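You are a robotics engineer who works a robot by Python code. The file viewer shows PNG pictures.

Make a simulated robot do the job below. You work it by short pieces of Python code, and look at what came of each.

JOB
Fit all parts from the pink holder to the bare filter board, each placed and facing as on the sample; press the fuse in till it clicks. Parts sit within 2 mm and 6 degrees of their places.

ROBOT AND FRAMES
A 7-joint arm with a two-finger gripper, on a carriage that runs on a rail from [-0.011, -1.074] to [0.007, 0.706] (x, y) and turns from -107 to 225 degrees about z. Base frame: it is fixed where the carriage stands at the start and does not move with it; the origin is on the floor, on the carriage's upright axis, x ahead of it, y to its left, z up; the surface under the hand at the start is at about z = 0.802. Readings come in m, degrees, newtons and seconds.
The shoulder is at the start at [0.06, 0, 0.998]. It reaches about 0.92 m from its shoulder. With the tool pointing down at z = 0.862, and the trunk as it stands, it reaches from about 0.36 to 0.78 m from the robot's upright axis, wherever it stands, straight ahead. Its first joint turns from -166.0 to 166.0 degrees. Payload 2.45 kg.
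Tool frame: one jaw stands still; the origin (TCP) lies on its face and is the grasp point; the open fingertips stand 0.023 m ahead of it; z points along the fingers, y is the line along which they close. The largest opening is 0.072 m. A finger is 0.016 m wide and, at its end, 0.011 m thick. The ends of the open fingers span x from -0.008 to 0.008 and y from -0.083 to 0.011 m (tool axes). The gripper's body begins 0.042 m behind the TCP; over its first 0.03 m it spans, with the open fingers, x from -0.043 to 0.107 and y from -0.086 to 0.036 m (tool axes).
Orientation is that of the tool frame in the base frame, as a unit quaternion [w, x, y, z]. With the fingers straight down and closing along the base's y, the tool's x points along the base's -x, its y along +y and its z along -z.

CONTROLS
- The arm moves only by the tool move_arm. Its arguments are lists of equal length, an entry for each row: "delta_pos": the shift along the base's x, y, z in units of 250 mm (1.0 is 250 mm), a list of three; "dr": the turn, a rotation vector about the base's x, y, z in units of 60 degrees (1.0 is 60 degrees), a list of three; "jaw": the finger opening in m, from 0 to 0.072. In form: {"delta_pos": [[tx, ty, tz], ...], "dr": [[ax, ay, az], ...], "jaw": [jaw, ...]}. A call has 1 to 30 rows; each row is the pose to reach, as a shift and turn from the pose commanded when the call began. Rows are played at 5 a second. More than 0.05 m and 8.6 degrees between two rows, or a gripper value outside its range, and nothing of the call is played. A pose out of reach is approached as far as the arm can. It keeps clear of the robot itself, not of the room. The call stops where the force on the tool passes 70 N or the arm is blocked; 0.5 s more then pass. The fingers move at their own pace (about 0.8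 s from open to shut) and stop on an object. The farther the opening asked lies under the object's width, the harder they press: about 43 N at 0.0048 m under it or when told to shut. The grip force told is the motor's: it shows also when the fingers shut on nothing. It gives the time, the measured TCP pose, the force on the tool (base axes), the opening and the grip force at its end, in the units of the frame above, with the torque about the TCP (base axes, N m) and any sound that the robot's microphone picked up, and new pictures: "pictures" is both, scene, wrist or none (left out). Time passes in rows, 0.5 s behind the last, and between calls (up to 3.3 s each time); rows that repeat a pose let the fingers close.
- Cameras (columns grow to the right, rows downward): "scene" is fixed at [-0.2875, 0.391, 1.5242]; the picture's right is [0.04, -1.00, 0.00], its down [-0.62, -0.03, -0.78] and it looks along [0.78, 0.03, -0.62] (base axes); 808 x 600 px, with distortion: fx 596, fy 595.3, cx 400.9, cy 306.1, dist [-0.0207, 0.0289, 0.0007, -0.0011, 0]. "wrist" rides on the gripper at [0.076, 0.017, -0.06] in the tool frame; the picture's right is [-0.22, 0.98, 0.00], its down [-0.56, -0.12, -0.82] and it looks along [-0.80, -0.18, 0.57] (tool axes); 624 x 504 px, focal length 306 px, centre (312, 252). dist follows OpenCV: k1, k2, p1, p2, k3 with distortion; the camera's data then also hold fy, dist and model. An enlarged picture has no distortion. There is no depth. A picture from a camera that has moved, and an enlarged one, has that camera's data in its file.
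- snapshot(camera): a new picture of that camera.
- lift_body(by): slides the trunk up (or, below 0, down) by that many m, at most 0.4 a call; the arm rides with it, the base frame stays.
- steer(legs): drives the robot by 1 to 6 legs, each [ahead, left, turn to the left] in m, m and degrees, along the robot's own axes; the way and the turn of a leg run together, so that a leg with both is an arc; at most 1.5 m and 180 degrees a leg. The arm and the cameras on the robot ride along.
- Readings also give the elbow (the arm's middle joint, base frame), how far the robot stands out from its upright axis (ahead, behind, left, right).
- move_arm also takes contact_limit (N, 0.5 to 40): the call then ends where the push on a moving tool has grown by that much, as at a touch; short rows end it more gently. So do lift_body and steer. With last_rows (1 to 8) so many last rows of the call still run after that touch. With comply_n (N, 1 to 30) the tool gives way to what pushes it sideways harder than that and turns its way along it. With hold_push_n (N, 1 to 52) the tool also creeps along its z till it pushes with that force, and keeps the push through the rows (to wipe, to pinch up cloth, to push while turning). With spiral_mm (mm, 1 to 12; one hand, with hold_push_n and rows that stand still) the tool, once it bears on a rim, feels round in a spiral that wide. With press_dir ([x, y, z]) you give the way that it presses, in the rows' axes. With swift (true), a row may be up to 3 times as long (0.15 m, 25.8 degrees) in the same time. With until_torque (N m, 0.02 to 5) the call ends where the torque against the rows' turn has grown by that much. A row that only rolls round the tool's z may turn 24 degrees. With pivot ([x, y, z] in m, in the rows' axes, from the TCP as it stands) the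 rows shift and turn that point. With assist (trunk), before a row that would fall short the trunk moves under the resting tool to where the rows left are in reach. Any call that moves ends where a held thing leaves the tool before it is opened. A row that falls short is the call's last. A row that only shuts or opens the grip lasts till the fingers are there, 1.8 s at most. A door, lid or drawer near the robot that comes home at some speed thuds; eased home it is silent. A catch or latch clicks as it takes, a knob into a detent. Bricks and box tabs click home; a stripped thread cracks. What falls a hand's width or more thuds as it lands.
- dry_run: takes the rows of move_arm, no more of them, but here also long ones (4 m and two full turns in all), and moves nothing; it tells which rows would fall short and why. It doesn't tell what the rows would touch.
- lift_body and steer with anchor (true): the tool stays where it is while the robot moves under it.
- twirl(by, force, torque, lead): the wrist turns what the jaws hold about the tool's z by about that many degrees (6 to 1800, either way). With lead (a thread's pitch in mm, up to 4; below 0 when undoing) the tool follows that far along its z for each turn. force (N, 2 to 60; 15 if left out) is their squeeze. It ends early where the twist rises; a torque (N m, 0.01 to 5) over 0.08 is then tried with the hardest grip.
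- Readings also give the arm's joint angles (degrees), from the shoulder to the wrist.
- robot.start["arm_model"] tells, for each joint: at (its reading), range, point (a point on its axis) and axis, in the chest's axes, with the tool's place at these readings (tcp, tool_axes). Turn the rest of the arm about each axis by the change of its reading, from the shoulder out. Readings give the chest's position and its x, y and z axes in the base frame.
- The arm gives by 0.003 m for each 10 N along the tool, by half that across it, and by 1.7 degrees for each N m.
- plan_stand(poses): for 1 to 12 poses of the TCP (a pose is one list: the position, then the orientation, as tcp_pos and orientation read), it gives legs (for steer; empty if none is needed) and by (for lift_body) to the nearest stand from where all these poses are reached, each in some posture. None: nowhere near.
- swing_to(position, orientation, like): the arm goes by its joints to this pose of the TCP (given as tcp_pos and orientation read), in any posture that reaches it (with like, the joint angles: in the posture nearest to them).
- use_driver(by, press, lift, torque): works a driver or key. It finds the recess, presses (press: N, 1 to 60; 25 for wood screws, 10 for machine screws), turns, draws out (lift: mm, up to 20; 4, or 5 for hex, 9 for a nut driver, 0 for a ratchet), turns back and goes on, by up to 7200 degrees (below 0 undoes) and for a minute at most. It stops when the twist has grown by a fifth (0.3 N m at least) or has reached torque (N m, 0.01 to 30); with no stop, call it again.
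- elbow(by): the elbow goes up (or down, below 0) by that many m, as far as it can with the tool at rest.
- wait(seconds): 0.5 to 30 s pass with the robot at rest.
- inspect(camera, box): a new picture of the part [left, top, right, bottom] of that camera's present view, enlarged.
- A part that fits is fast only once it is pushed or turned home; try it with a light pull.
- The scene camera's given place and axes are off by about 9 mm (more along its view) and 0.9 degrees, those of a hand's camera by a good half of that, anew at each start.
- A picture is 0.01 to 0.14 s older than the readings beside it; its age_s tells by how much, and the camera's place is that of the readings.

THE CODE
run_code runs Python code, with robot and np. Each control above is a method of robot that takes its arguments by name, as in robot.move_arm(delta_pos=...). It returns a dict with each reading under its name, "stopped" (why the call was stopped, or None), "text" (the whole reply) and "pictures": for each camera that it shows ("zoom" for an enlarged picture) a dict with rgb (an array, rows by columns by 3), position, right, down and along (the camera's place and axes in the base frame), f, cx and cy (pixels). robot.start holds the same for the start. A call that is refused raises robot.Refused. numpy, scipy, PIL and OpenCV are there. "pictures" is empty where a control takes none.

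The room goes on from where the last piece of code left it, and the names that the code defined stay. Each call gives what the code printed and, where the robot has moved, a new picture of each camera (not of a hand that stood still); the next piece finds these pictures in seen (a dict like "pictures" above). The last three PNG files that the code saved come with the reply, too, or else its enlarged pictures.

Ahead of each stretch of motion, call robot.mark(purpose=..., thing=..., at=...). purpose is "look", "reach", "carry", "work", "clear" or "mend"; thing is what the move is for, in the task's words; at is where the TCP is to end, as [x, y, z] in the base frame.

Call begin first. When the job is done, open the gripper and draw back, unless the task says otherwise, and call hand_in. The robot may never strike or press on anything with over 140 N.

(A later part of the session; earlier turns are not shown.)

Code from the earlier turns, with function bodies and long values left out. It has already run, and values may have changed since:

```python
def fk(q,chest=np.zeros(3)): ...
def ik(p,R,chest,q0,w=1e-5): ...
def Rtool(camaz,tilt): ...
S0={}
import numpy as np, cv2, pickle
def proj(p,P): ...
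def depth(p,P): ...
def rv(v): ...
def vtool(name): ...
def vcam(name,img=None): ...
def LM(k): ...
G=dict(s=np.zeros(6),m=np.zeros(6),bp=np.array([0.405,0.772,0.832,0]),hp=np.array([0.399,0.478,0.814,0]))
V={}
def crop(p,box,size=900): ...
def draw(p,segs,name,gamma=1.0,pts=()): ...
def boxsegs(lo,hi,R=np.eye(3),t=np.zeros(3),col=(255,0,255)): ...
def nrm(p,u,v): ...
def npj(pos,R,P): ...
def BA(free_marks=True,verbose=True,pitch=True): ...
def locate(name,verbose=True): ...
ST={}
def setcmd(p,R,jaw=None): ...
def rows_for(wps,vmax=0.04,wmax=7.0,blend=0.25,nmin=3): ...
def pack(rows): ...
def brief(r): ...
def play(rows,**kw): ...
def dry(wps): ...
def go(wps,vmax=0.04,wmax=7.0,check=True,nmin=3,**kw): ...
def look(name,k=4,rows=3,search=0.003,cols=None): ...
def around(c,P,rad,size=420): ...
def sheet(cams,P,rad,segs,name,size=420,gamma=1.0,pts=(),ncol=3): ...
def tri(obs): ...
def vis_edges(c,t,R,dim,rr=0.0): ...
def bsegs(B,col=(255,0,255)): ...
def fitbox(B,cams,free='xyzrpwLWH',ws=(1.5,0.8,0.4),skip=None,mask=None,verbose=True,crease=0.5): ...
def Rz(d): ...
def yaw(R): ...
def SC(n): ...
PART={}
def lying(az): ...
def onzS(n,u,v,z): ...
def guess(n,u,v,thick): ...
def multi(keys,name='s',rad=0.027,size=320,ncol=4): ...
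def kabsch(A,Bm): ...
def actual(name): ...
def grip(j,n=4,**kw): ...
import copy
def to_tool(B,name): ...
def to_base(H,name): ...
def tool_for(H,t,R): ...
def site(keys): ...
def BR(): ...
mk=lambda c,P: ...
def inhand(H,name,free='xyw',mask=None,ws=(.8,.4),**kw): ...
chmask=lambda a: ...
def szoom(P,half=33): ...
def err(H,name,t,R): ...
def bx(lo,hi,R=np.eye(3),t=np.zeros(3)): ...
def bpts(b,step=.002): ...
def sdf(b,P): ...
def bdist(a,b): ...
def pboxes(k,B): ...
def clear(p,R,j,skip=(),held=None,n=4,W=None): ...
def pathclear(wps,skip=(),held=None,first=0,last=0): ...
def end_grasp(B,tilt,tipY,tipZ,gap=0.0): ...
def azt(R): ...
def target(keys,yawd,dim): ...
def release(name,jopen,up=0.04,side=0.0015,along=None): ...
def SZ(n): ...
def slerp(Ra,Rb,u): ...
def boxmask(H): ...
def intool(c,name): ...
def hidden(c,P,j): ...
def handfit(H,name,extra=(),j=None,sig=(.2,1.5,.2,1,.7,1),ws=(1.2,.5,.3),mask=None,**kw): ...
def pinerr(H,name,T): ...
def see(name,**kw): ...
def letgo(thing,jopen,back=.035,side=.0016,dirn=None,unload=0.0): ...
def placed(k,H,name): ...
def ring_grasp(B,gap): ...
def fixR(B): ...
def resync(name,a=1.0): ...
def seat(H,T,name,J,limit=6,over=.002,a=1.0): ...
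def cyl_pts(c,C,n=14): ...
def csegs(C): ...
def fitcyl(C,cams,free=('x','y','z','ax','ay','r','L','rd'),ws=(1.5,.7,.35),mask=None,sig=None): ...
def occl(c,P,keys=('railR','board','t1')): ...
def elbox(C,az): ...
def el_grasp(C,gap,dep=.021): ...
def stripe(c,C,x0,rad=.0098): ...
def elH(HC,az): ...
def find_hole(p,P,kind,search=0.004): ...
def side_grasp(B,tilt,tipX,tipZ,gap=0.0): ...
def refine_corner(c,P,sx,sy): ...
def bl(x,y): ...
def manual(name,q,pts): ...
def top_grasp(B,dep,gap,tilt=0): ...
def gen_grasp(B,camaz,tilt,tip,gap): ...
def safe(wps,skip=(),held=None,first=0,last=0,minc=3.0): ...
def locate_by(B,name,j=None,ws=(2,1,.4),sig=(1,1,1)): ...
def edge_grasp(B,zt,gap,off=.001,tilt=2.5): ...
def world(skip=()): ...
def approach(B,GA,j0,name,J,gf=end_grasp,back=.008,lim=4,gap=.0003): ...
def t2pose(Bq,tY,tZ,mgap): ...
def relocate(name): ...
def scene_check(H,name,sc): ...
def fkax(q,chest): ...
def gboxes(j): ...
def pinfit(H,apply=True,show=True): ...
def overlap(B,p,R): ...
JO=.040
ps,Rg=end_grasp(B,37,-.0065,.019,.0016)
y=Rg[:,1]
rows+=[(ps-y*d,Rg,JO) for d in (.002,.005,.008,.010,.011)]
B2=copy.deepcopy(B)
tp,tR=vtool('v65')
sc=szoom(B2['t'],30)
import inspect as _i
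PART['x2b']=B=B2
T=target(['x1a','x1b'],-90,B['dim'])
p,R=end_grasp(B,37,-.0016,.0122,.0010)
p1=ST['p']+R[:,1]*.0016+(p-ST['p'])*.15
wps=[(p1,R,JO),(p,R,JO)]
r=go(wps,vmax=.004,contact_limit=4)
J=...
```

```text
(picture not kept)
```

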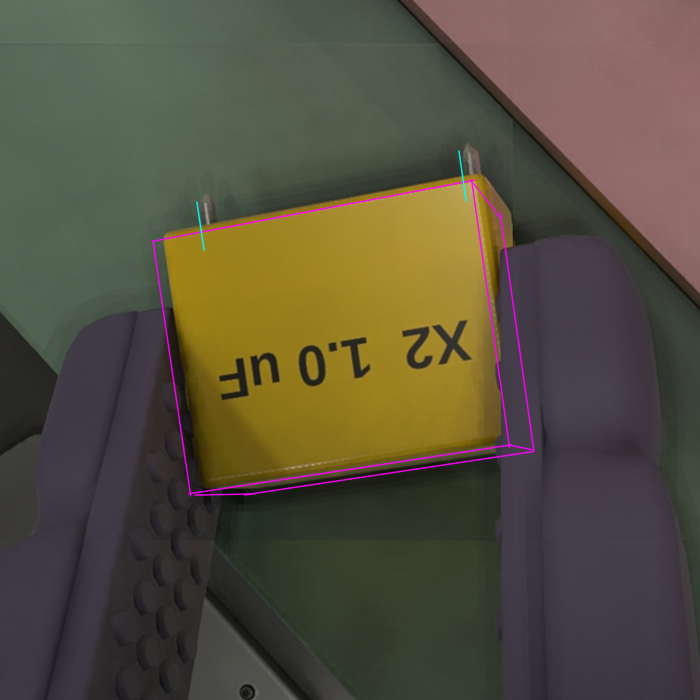

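```python
HB=to_tool(B,'v66'); HB['t'][1]=-B['dim'][0]/2+.0003
sz=szoom(B['t'],.04) if False else None
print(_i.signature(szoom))
Bb=to_base(HB,'v66')
s1=szoom(Bb['t'],28)
HB1=handfit(HB,'v66',crease=0)
HB2=handfit(HB,'v66',extra=[s1],crease=0)
sheet([vcam('v66'),s1],Bb['t'],.03,lambda c:bsegs(to_base(HB1,'v66'))(c)+bsegs(to_base(HB2,'v66'),(0,255,0))(c),'s1',700,1.0)
d=pinfit(HB1); d2=pinfit(HB2)
```

```text
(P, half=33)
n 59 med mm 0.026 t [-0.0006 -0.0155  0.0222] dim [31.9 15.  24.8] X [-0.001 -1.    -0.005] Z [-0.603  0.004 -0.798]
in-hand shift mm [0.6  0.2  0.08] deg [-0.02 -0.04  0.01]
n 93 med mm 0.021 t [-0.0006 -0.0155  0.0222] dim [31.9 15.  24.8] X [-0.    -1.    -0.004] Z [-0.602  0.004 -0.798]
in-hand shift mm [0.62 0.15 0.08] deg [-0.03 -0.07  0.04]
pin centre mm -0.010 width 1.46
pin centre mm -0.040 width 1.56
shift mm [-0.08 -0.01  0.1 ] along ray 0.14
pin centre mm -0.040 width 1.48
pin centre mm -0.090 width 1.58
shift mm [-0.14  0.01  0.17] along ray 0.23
at 198 s; pictures: s1.png, s.png
```

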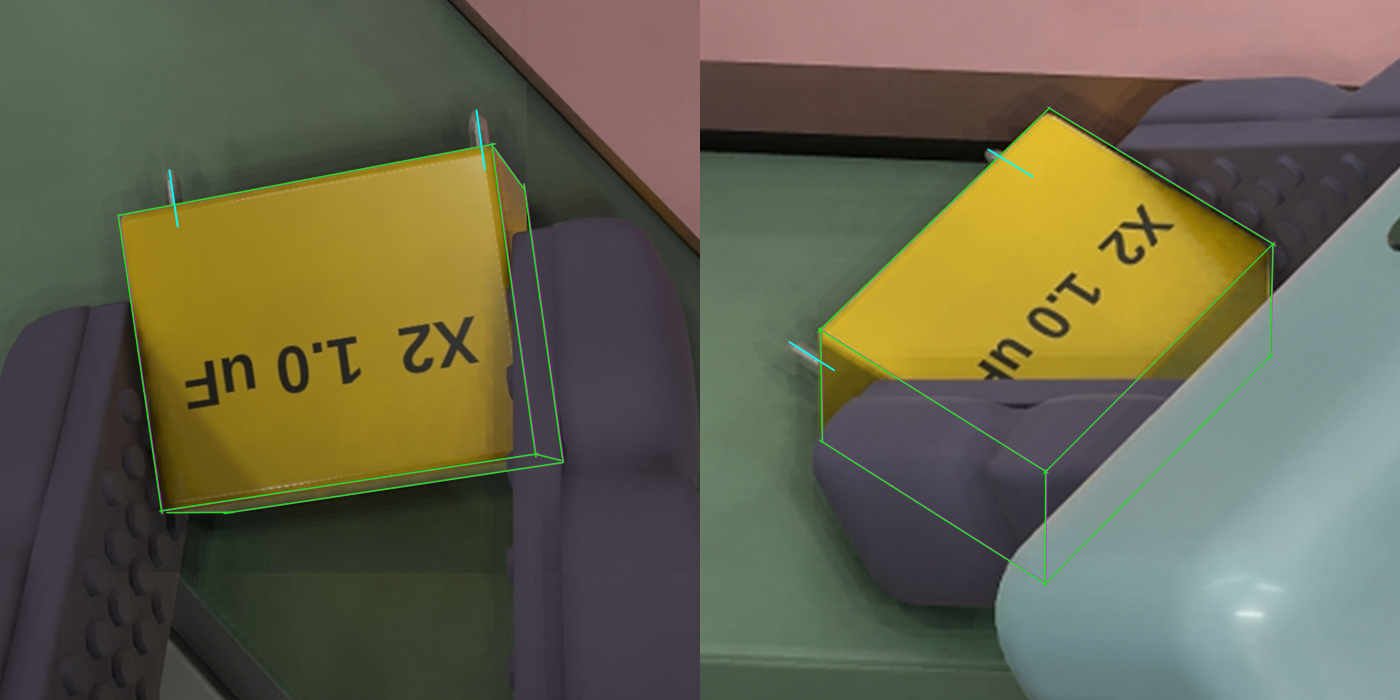

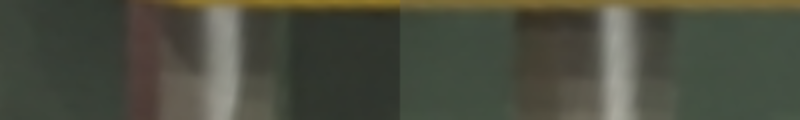

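```python
HB=HB2; HB['t']=HB['t']+d2*.5
THING='second X2 capacitor'
T=target(['x1a','x1b'],-90,HB['dim'])
pp,RR=tool_for(HB,T['t'],T['R']); print(pp,azt(RR),clear(pp,RR,.037,skip=['x2b']))
p0,R0=ST['p'],ST['R']
wps=[(p0+[-.001,-.001,.035],R0,J),(np.array([.35,.50,.92]),Rtool(90,-22),J),(np.array([.385,.70,.935]),Rtool(148,18),J),(pp+[-.002,-.004,.05],RR,J),(pp+[0,0,.014],RR,J)]
safe(wps,skip=['x2b'],held=HB,first=3)
dry(wps)
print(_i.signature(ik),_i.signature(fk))
print(len(rows_for(wps)))
```

```text
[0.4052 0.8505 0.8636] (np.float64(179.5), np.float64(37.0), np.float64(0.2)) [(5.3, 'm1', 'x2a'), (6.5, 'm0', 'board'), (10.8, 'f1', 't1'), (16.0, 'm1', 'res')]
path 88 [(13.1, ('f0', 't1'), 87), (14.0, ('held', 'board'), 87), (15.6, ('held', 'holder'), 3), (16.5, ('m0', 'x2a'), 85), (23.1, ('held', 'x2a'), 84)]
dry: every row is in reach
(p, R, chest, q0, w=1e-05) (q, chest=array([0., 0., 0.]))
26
at 198 s; pictures: scene, wrist
```

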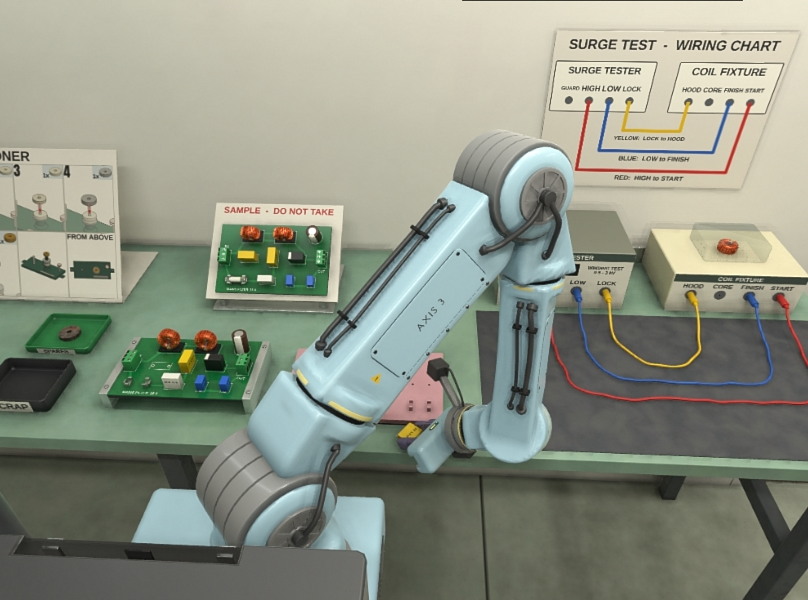

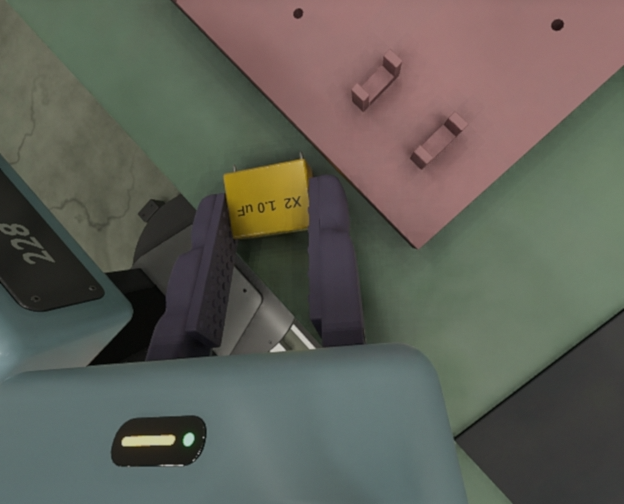

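```python
robot.mark(purpose='carry',thing=THING,at=(pp+[0,0,.014]).tolist())
r=go(wps,check=False)
look('v67'); relocate('v67')
Bh=pinerr(HB,'v67',T)
sheet([vcam('v67')],T['t']-[0,0,.005],.04,bsegs(Bh),'s',900,.8,pts=[LM('x1a'),LM('x1b')])
```

```text
t 203.5 tcp [0.4063, 0.8521, 0.8786] off cmd mm [1.1 1.6 1. ] deg [ 0.3  0.2 -0.3] F [0.7, -0.2, -0.4] w 0.0304 gf 26.0 q [-92.1, 44.2, -50.9, 130.5, -27.4, -6.0, 88.7] stopped None
   extra {"joints allow a turn about the tool's z of": [190.0, -160.0]}
v67 2 holes; offset mm [ 0.8101 -0.0484  0.    ] sd [0.0043 0.0431 0.    ]
v67 2 rms mm 0.003 d [-0.41 -0.07 -0.15] [ 0.    0.01 -0.01]
v67 2 rms mm 0.003 d [-0.41 -0.07 -0.15] [ 0.    0.01 -0.01]
v67 2 holes; offset mm [-0.0023  0.0011  0.    ] sd [0.0031 0.0034 0.    ]
v67 2 rms mm 0.002 d [-0.35 -0.09 -0.17] [-0.    0.01 -0.01]
dict_keys(['x1a', 'x1b'])
pin tips - holes mm [0.83 1.86 8.49] [0.7  1.86 8.34] | deg [ 0.31  0.16 -0.26]
at 203 s; pictures: scene, wrist, _.png, s.png
```

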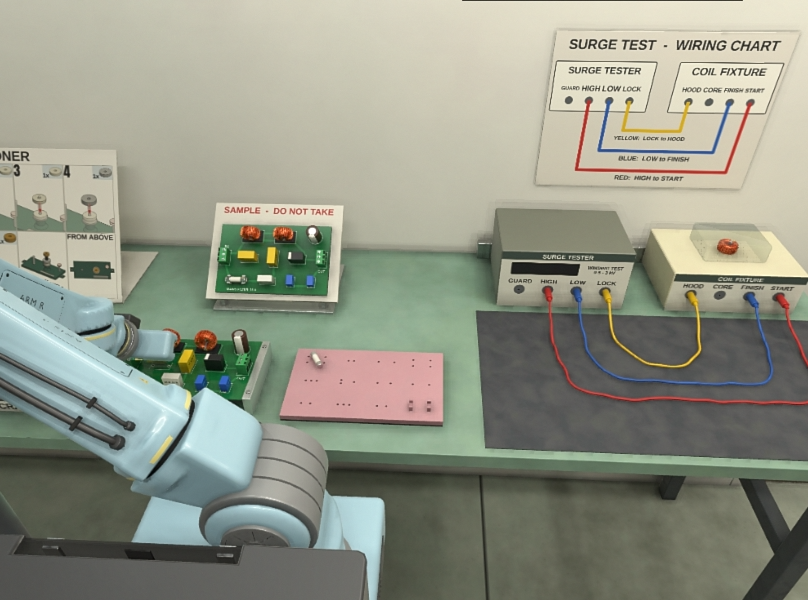

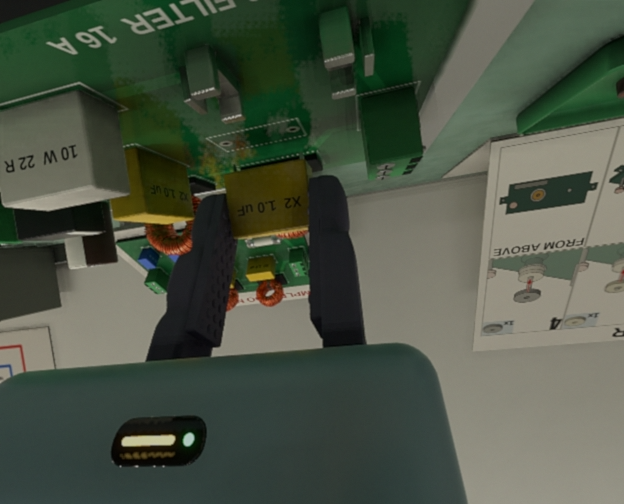

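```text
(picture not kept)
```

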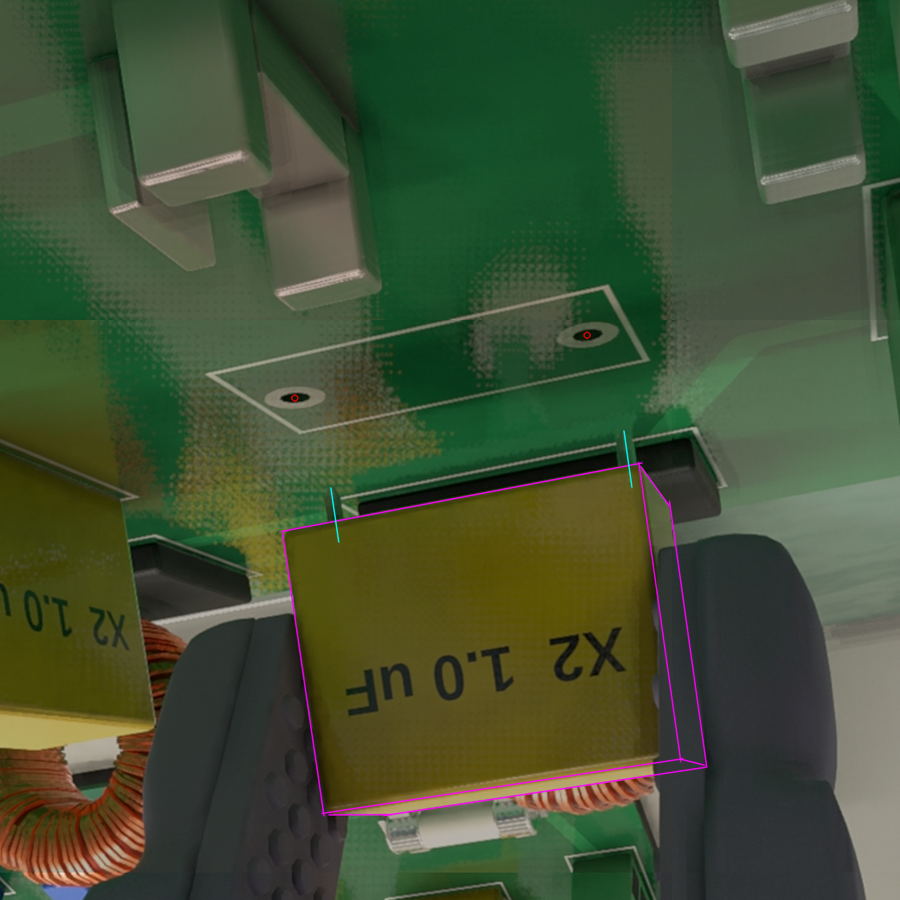

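```python
resync('v67',.6)
robot.mark(purpose='carry',thing=THING,at=(pp+[0,0,.008]).tolist())
r=go([(pp+[0,0,.008],RR,J)],vmax=.004,check=False)
look('v68'); relocate('v68')
Bh=pinerr(HB,'v68',T)
sheet([vcam('v68')],T['t']-[0,0,.005],.03,bsegs(Bh),'s',900,.8,pts=[LM('x1a'),LM('x1b')])
```

```text
resync mm [ 0.93  1.73 -0.47] deg [ 0.31  0.16 -0.26] x 0.6
t 204.2 tcp [0.4056, 0.85, 0.8708] off cmd mm [ 0.4 -0.5 -0.8] deg [0.2 0.1 0.2] F [0.0, -0.5, -0.3] w 0.0304 gf 25.8 q [-92.0, 45.2, -51.0, 131.0, -26.7, -7.7, 88.9] stopped None
   extra {"joints allow a turn about the tool's z of": [180.0, -150.0]}
v68 2 holes; offset mm [ 0.3596 -0.8844  0.    ] sd [0.0232 0.0174 0.    ]
v68 2 rms mm 0.004 d [-0.22  0.83 -0.04] [ 0.02  0.   -0.01]
v68 2 rms mm 0.004 d [-0.22  0.83 -0.04] [ 0.02  0.   -0.01]
v68 2 holes; offset mm [-0.0038  0.0077  0.    ] sd [0.0064 0.0023 0.    ]
v68 2 rms mm 0.004 d [-0.21  0.82 -0.04] [ 0.02  0.   -0.01]
dict_keys(['x1a', 'x1b'])
pin tips - holes mm [0.1  0.6  2.41] [0.17 0.6  2.32] | deg [0.18 0.07 0.14]
at 204 s; pictures: scene, wrist, _.png, s.png
```

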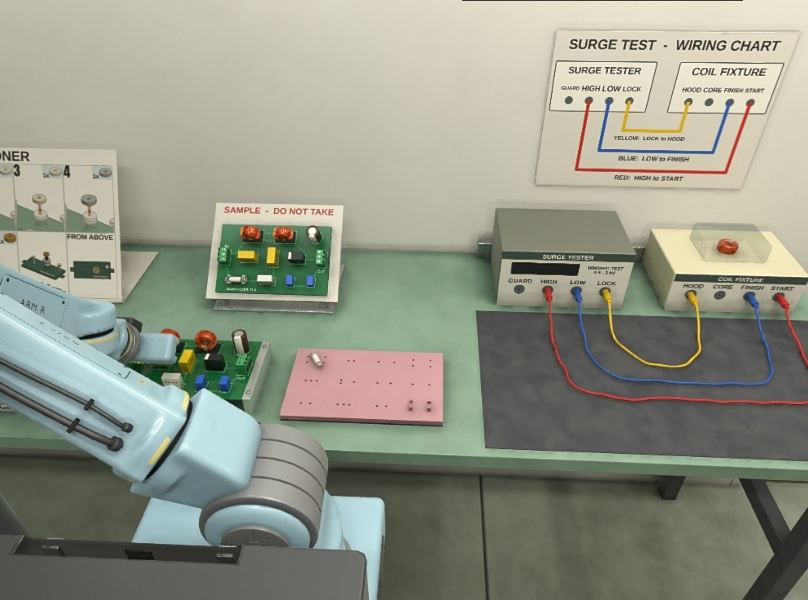

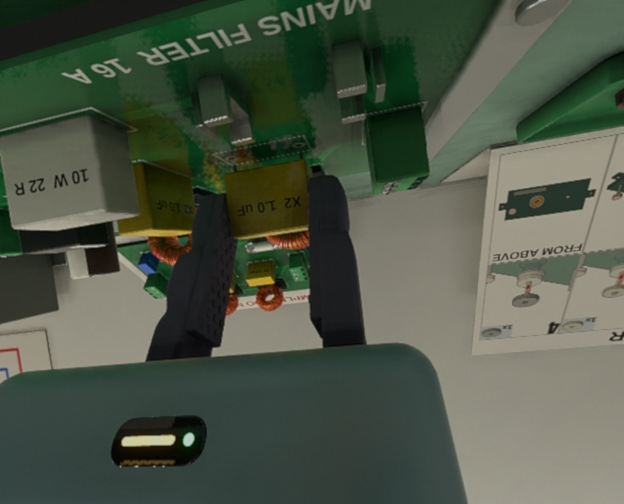

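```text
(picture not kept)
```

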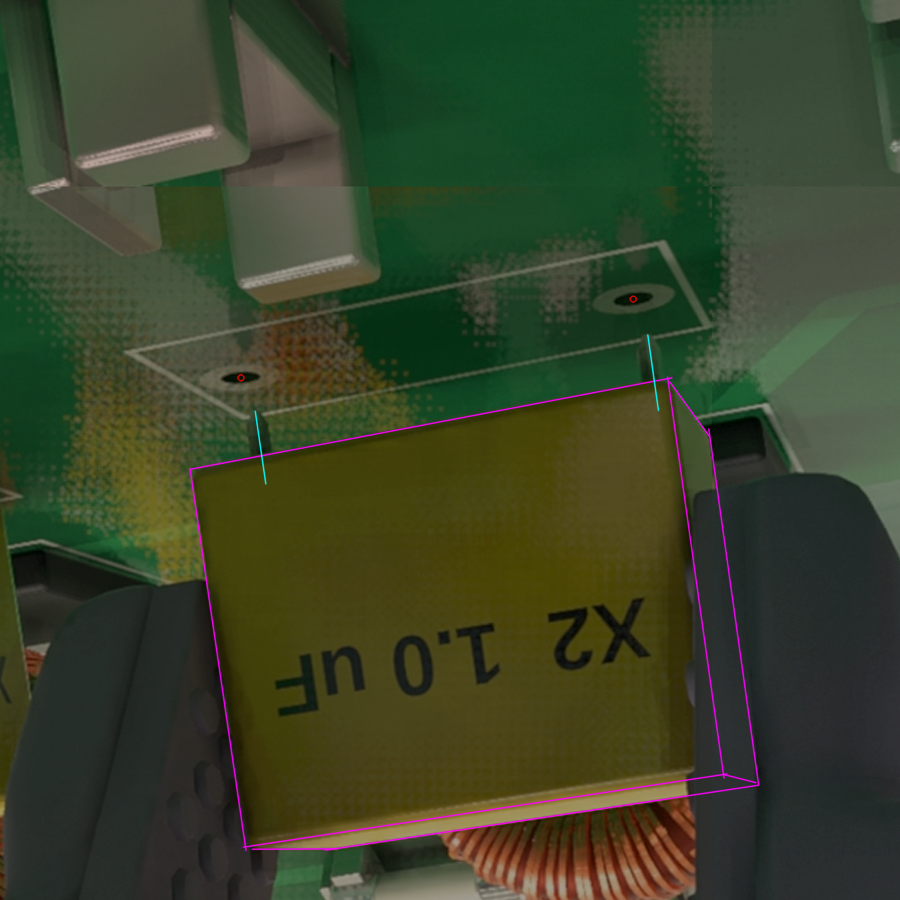

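```python
r=seat(HB,T,'v68',J,limit=5,a=.65)
print(r['text'][:400])
look('v69')
Bh=pinerr(HB,'v69',T)
sheet([vcam('v69')],T['t']-[0,0,.005],.03,bsegs(Bh),'s',900,.8,pts=[LM('x1a'),LM('x1b')])
```

```text
resync mm [ 0.14  0.45 -0.57] deg [0.18 0.07 0.14] x 0.65
t 206.7 tcp [0.4048, 0.8509, 0.8641] off cmd mm [0. 0. 0.] deg [0. 0. 0.] F [-0.8, 0.3, 0.5] w 0.0304 gf 25.9 q [-92.1, 46.5, -50.9, 131.0, -25.8, -8.4, 89.0] stopped stopped in row 10: the force on the tool changed by as much as was asked; the commanded pose now lies on the row's line, as far along as the tool got
   extra {"joints allow a turn about the tool's z of": [180.0, -150.0], 'stopped in row 10': "the force on the tool changed by as much as was asked; the commanded pose now lies on the row's line, as far along as the tool got"}
clock: 206.7
tcp_pos: [0.4048, 0.8509, 0.8641]
orientation: [0.316, 0.002, 0.949, -0.001]
contact_force: [-0.8, 0.3, 0.5]
ft_torque: [0.01, 0.0, -0.04]
grip_width: 0.0304
grasp_force: 25.9
joint angles: [-92.1, 46.5, -50.9, 131.0, -25.8, -8.4, 89.0]
elbow: [0.0878, 0.8614, 1.2592]
joints allow a turn about the tool's z of: [180.0, -150.0]
trunk travel left (down, up): [-0.48, 0.11]
robot x, y, hea
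v69 no holes
pin tips - holes mm [-0.98 -0.64 -4.64] [-0.86 -0.64 -4.51] | deg [-0.27  0.17  0.24]
at 207 s; pictures: scene, wrist, _.png, s.png
```

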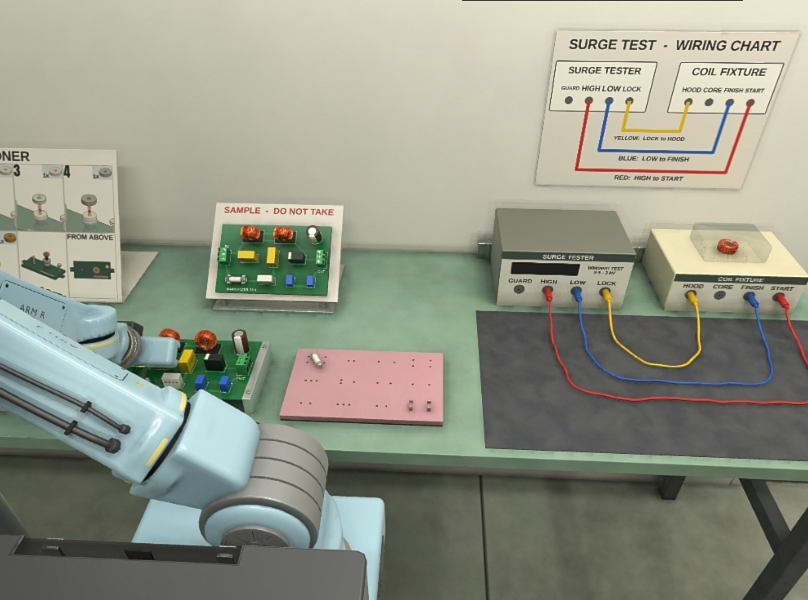

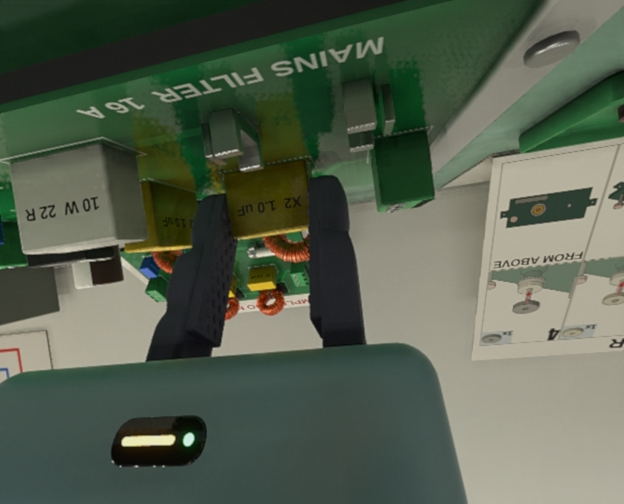

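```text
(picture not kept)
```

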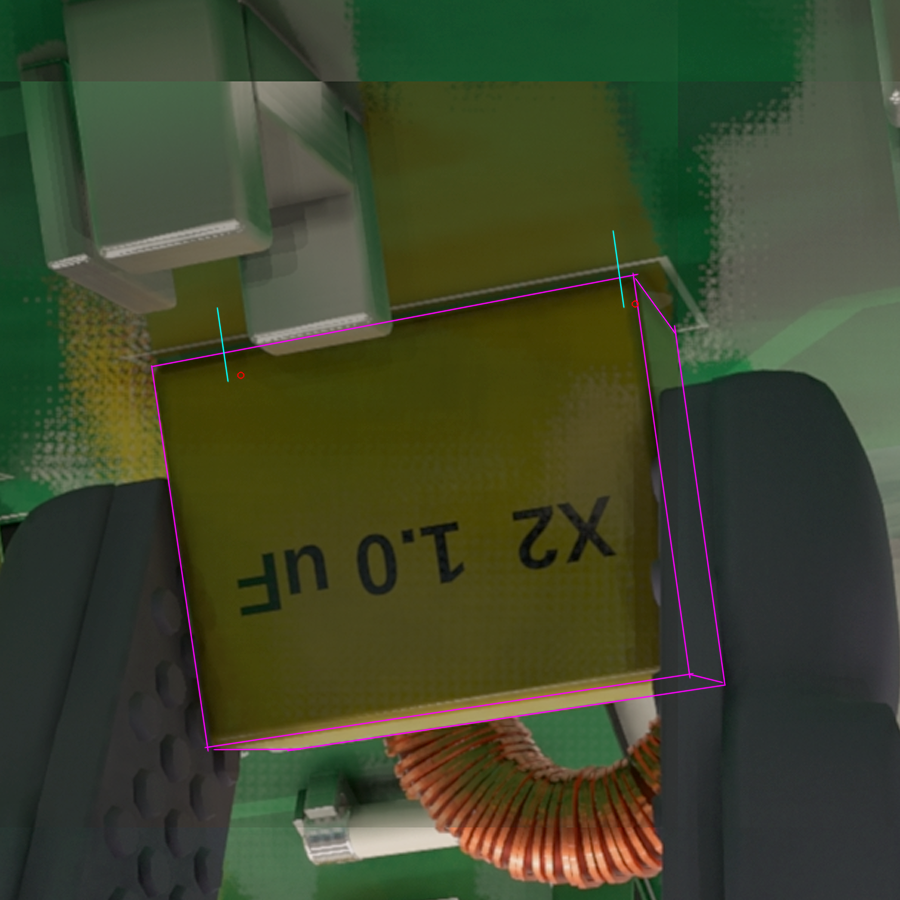

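```python
Pc=bl(-.045,.069) if True else None
print(Pc)
Pc=np.array(Pc)+[0,0,.006]
res=[]
for n in V:
    c=vcam(n); z=depth(c,Pc)[0]
    if z<.02: continue
    uv=proj(c,Pc)[0]; Hh,W=c['rgb'].shape[:2]
    if 50<uv[0]<W-50 and 50<uv[1]<Hh*.75:
        d=c['position']-Pc; res.append((n,round(np.linalg.norm(d),3),round(np.degrees(np.arctan2(d[1],d[0]))),round(np.degrees(np.arcsin(d[2]/np.linalg.norm(d)))),len(V[n]['obs']),np.round(uv/4)))
for x in res: print(x)
szf=szoom(PART['fuse']['t'],25)
print(PART['fuse'])
```

```text
[0.3743 0.8564 0.8338]
('v5', np.float64(0.165), -60, 43, 9, array([494., 162.]))
('v6', np.float64(0.16), -59, 40, 9, array([506., 177.]))
('v7', np.float64(0.155), -59, 38, 9, array([513., 185.]))
('v10', np.float64(0.187), -88, 10, 13, array([386., 171.]))
('v24', np.float64(0.094), 144, 15, 4, array([138., 137.]))
('v25', np.float64(0.092), 145, 11, 0, array([151., 164.]))
('v27', np.float64(0.111), 147, 23, 4, array([149.,  81.]))
('v30', np.float64(0.252), -101, 6, 0, array([139., 245.]))
('v41', np.float64(0.229), -98, 8, 7, array([318., 193.]))
('v47', np.float64(0.269), -97, 5, 5, array([322., 189.]))
('v53', np.float64(0.286), -88, 6, 3, array([372., 182.]))
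('v54', np.float64(0.286), -88, 5, 2, array([371., 187.]))
('v58', np.float64(0.128), -166, 14, 3, array([434., 119.]))
('v59', np.float64(0.128), -166, 10, 3, array([654., 213.]))
('v60', np.float64(0.127), -166, 7, 0, array([438., 164.]))
('v61', np.float64(0.148), -169, 22, 3, array([411.,  69.]))
('v62', np.float64(0.147), -169, 22, 3, array([411.,  70.]))
('v67', np.float64(0.082), 169, 29, 2, array([282.,  81.]))
('v68', np.float64(0.08), 170, 24, 2, array([294., 107.]))
('v69', np.float64(0.078), 171, 19, 0, array([304., 137.]))
{'t': array([0.4636, 0.578 , 0.8164]), 'R': array([[ 0.8884, -0.459 ,  0.    ],
       [ 0.459 ,  0.8884,  0.    ],
       [ 0.    ,  0.    ,  1.    ]]), 'dim': array([0.038 , 0.0105, 0.0105])}
at 207 s; pictures: 1124_zoom.png
```

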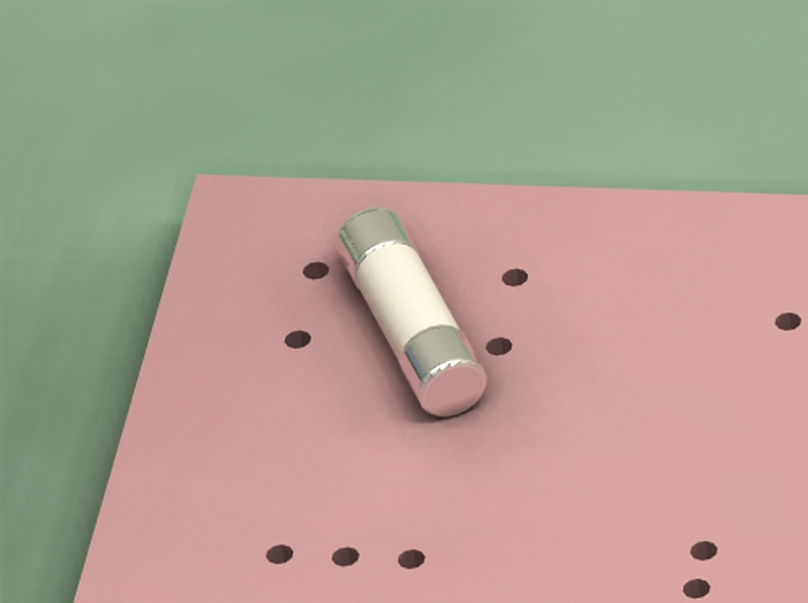

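```python
print(list(S0.keys()), list(SZ.keys()) if isinstance(SZ,dict) else type(SZ))
cs=sheet([vcam('v5'),vcam('v24'),vcam('v27'),vcam('v58'),vcam('v61'),SC('fl') if 'fl' in S0 else vcam('v67')],Pc,.03,[],'s1',660,.8)
cs2=sheet([vcam('v67'),vcam('v68')],Pc,.032,[],'s2',1000,.7)
```

```text
['bl', 'br', 'hl', 'hr', 'fl', 'fr'] <class 'function'>
at 207 s; pictures: s1.png, s2.png
```

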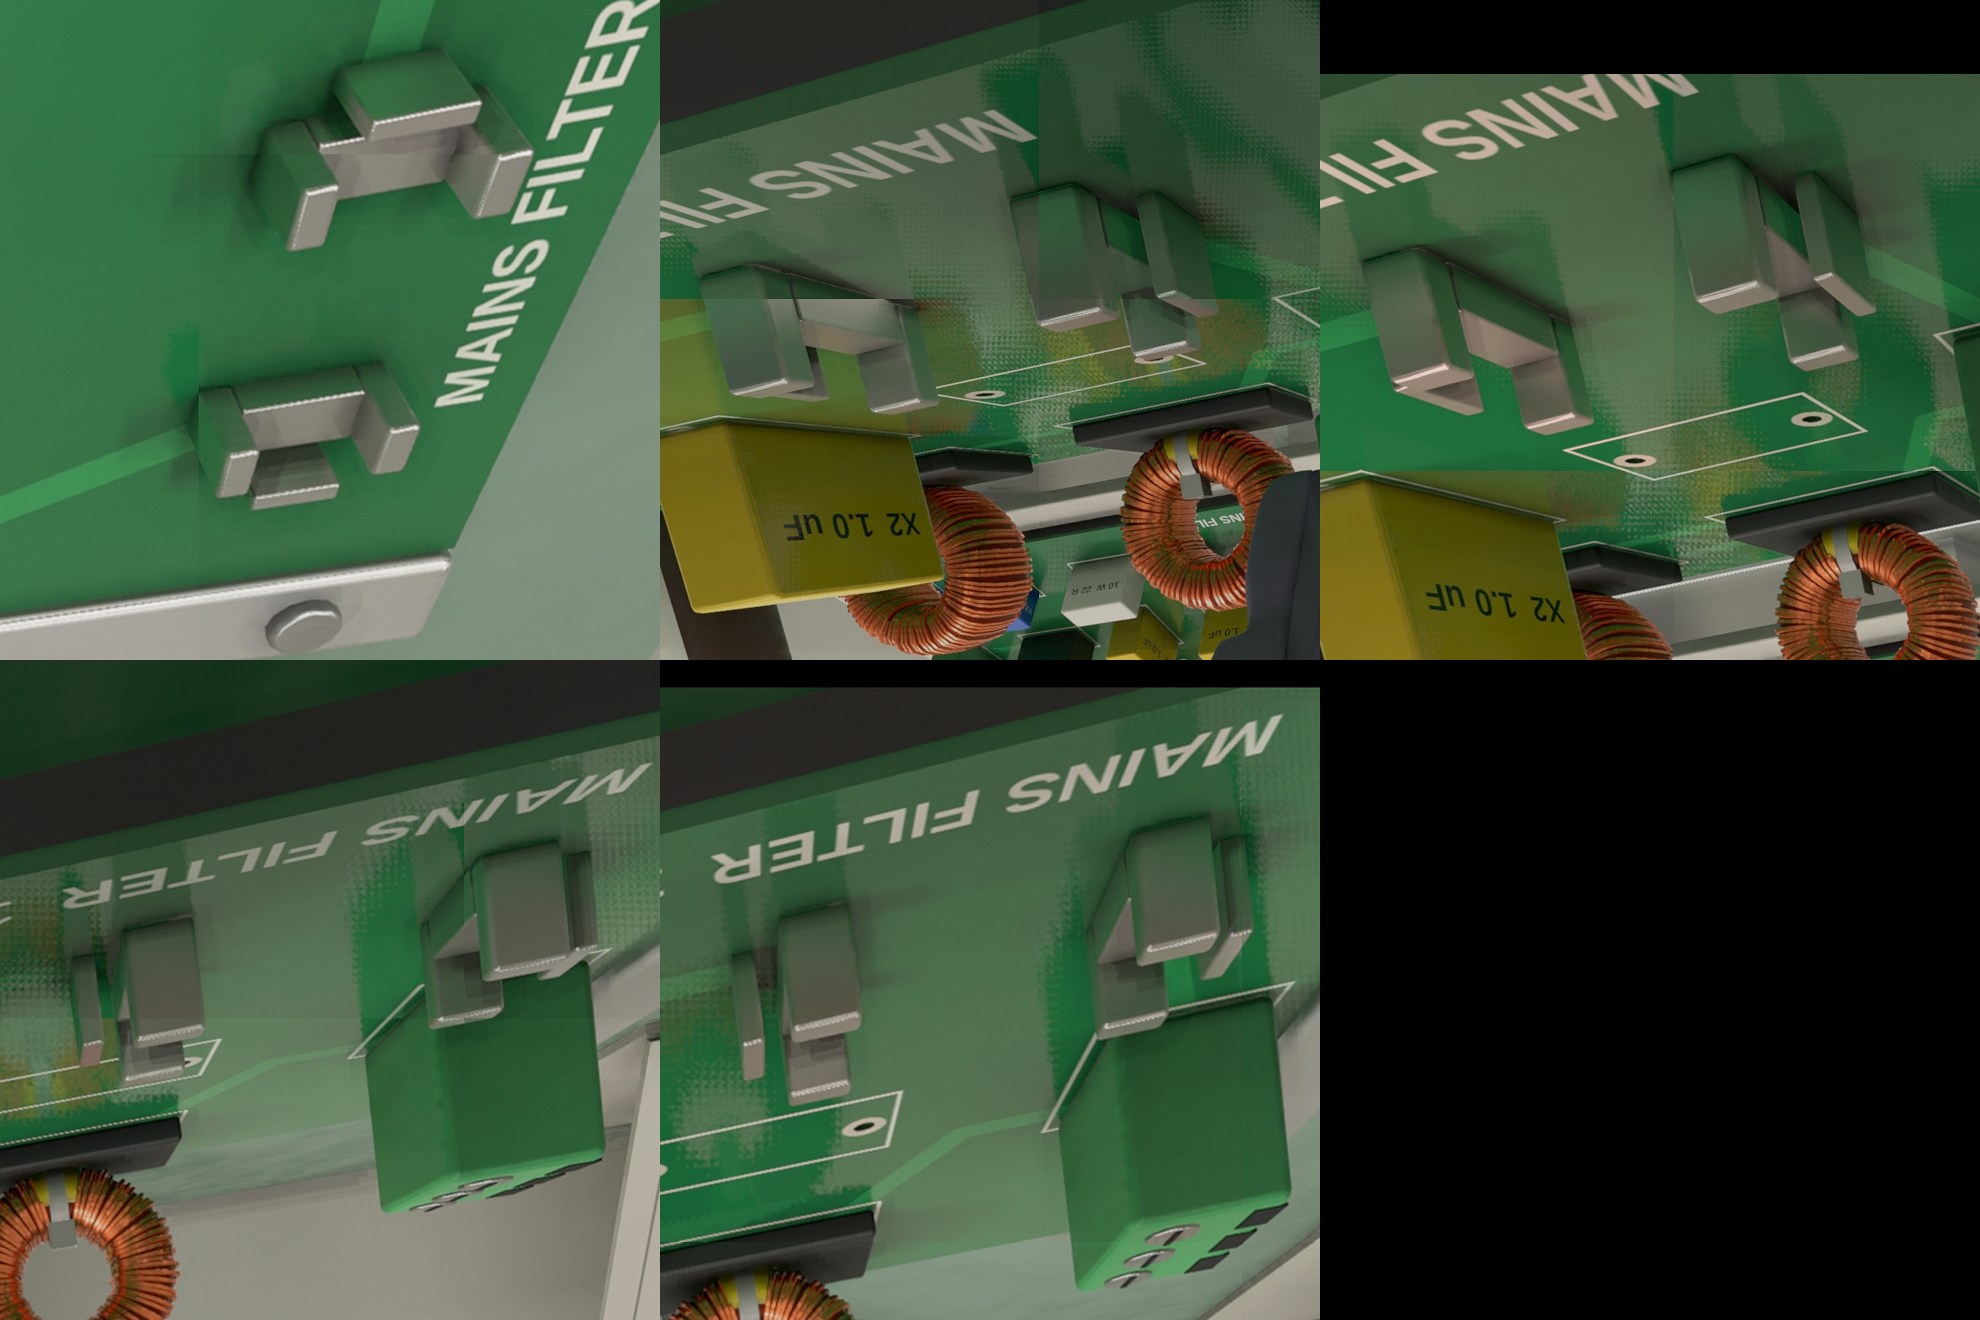

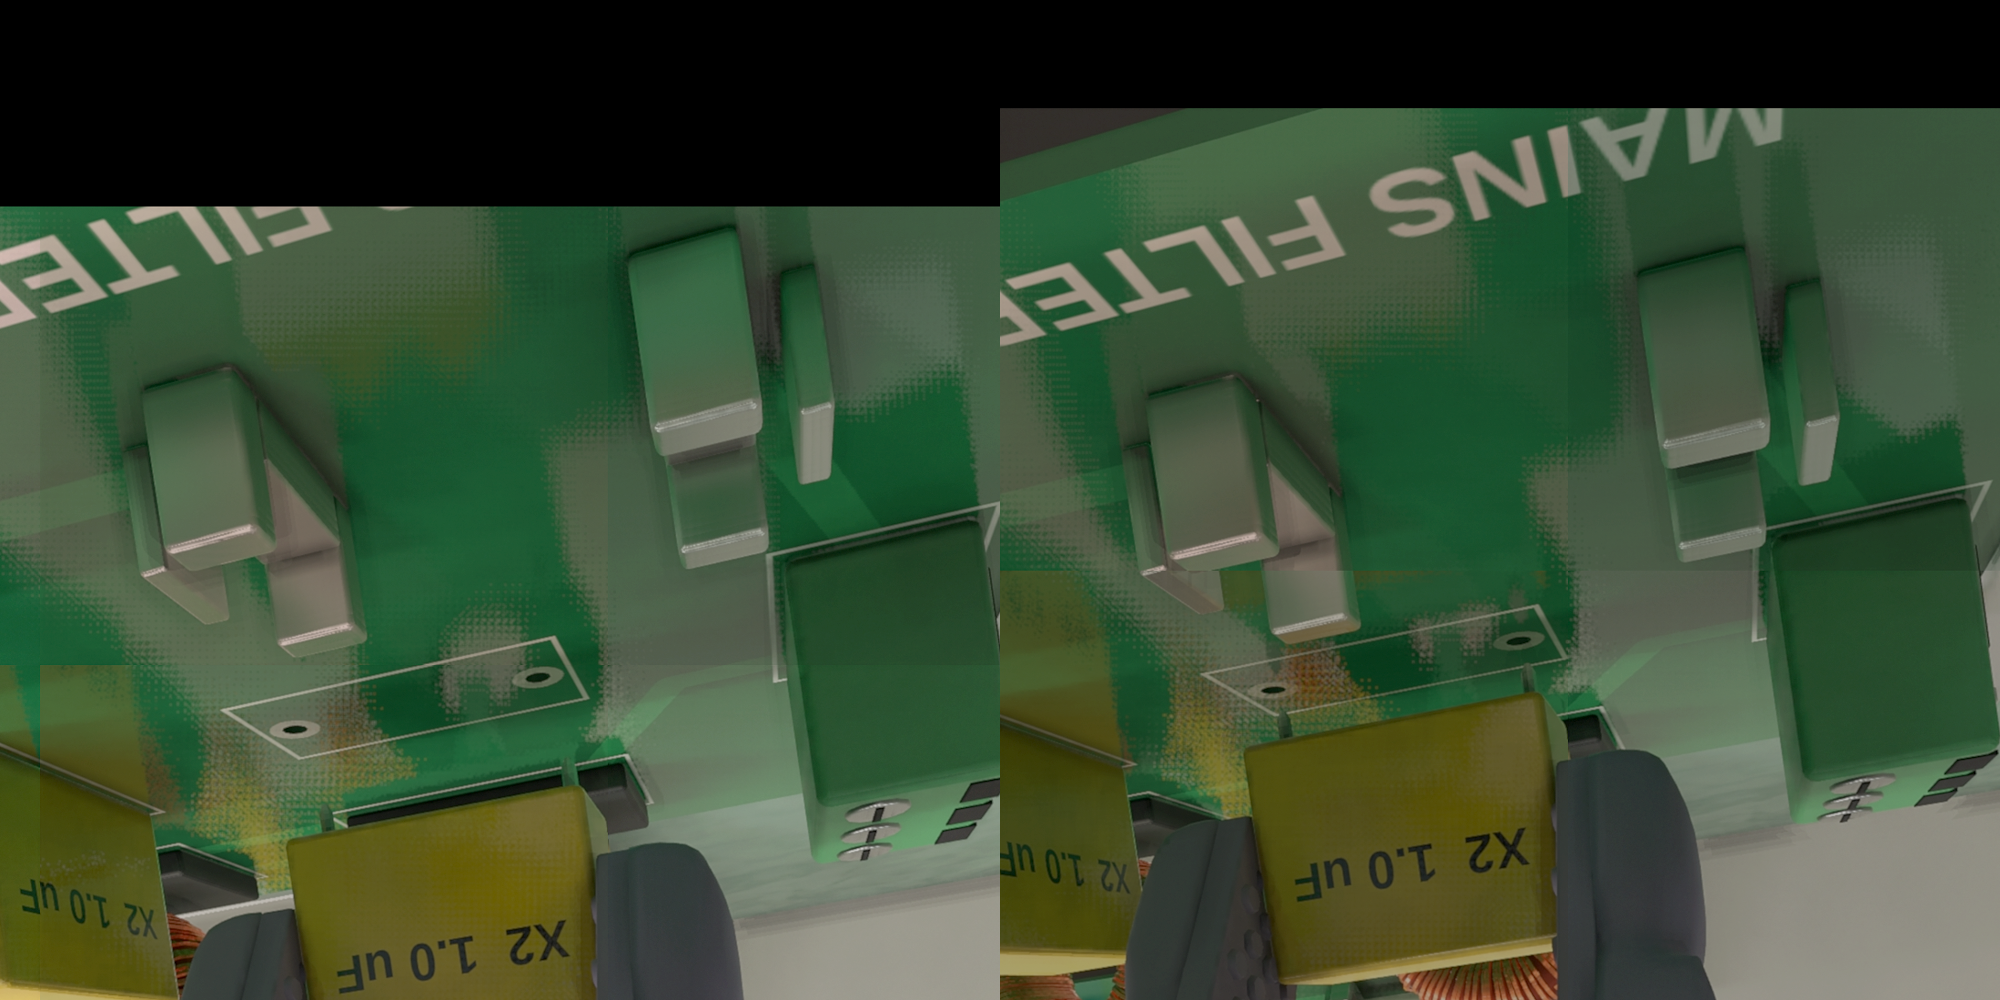

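```python
CL=dict(cx=-.045,cy=.069,a=.015,w=.006,t=.003,g=.0105,h=.0125,hb=.004,e=.0198,te=.0015,we=.009,he=.011)
def clipboxes(C):
    o=[]; b=G['bp'][:3]; R=BR()
    for s in (-1,1):
        y=C['cy']+s*C['a']
        for u in (-1,1):
            x=C['cx']+u*(C['g']+C['t'])/2; o.append(bx([x-C['t']/2,y-C['w']/2,0],[x+C['t']/2,y+C['w']/2,C['h']],R,b))
        o.append(bx([C['cx']-C['g']/2,y-C['w']/2,0],[C['cx']+C['g']/2,y+C['w']/2,C['hb']],R,b))
        y=C['cy']+s*(C['e']+C['te']/2); o.append(bx([C['cx']-C['we']/2,y-C['te']/2,0],[C['cx']+C['we']/2,y+C['te']/2,C['he']],R,b))
    return o
def clipsegs(C,col=(255,0,255)):
    def f(c):
        bs=clipboxes(C); out=[]
        for i,(t,R,d) in enumerate(bs):
            for a,b,sil,e in vis_edges(c,t,R,d,.0004):
                S=np.linspace(0,1,9)
                for s0,s1 in zip(S,S[1:]):
                    P=a+(s0+s1)/2*(b-a); u=c['position']-P; u/=np.linalg.norm(u); Q=P+np.arange(.0006,.05,.0005)[:,None]*u
                    if not any(sdf(bb,Q).min()<0 for j,bb in enumerate(bs) if j!=i): out.append((a+s0*(b-a),a+s1*(b-a),col))
        return out
    return f
CN=['v5','v24','v27','v58','v61','v67']
sheet([vcam(n) for n in CN],Pc,.028,clipsegs(CL),'s1',660,.8)
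```

```text
at 207 s; pictures: s1.png
```

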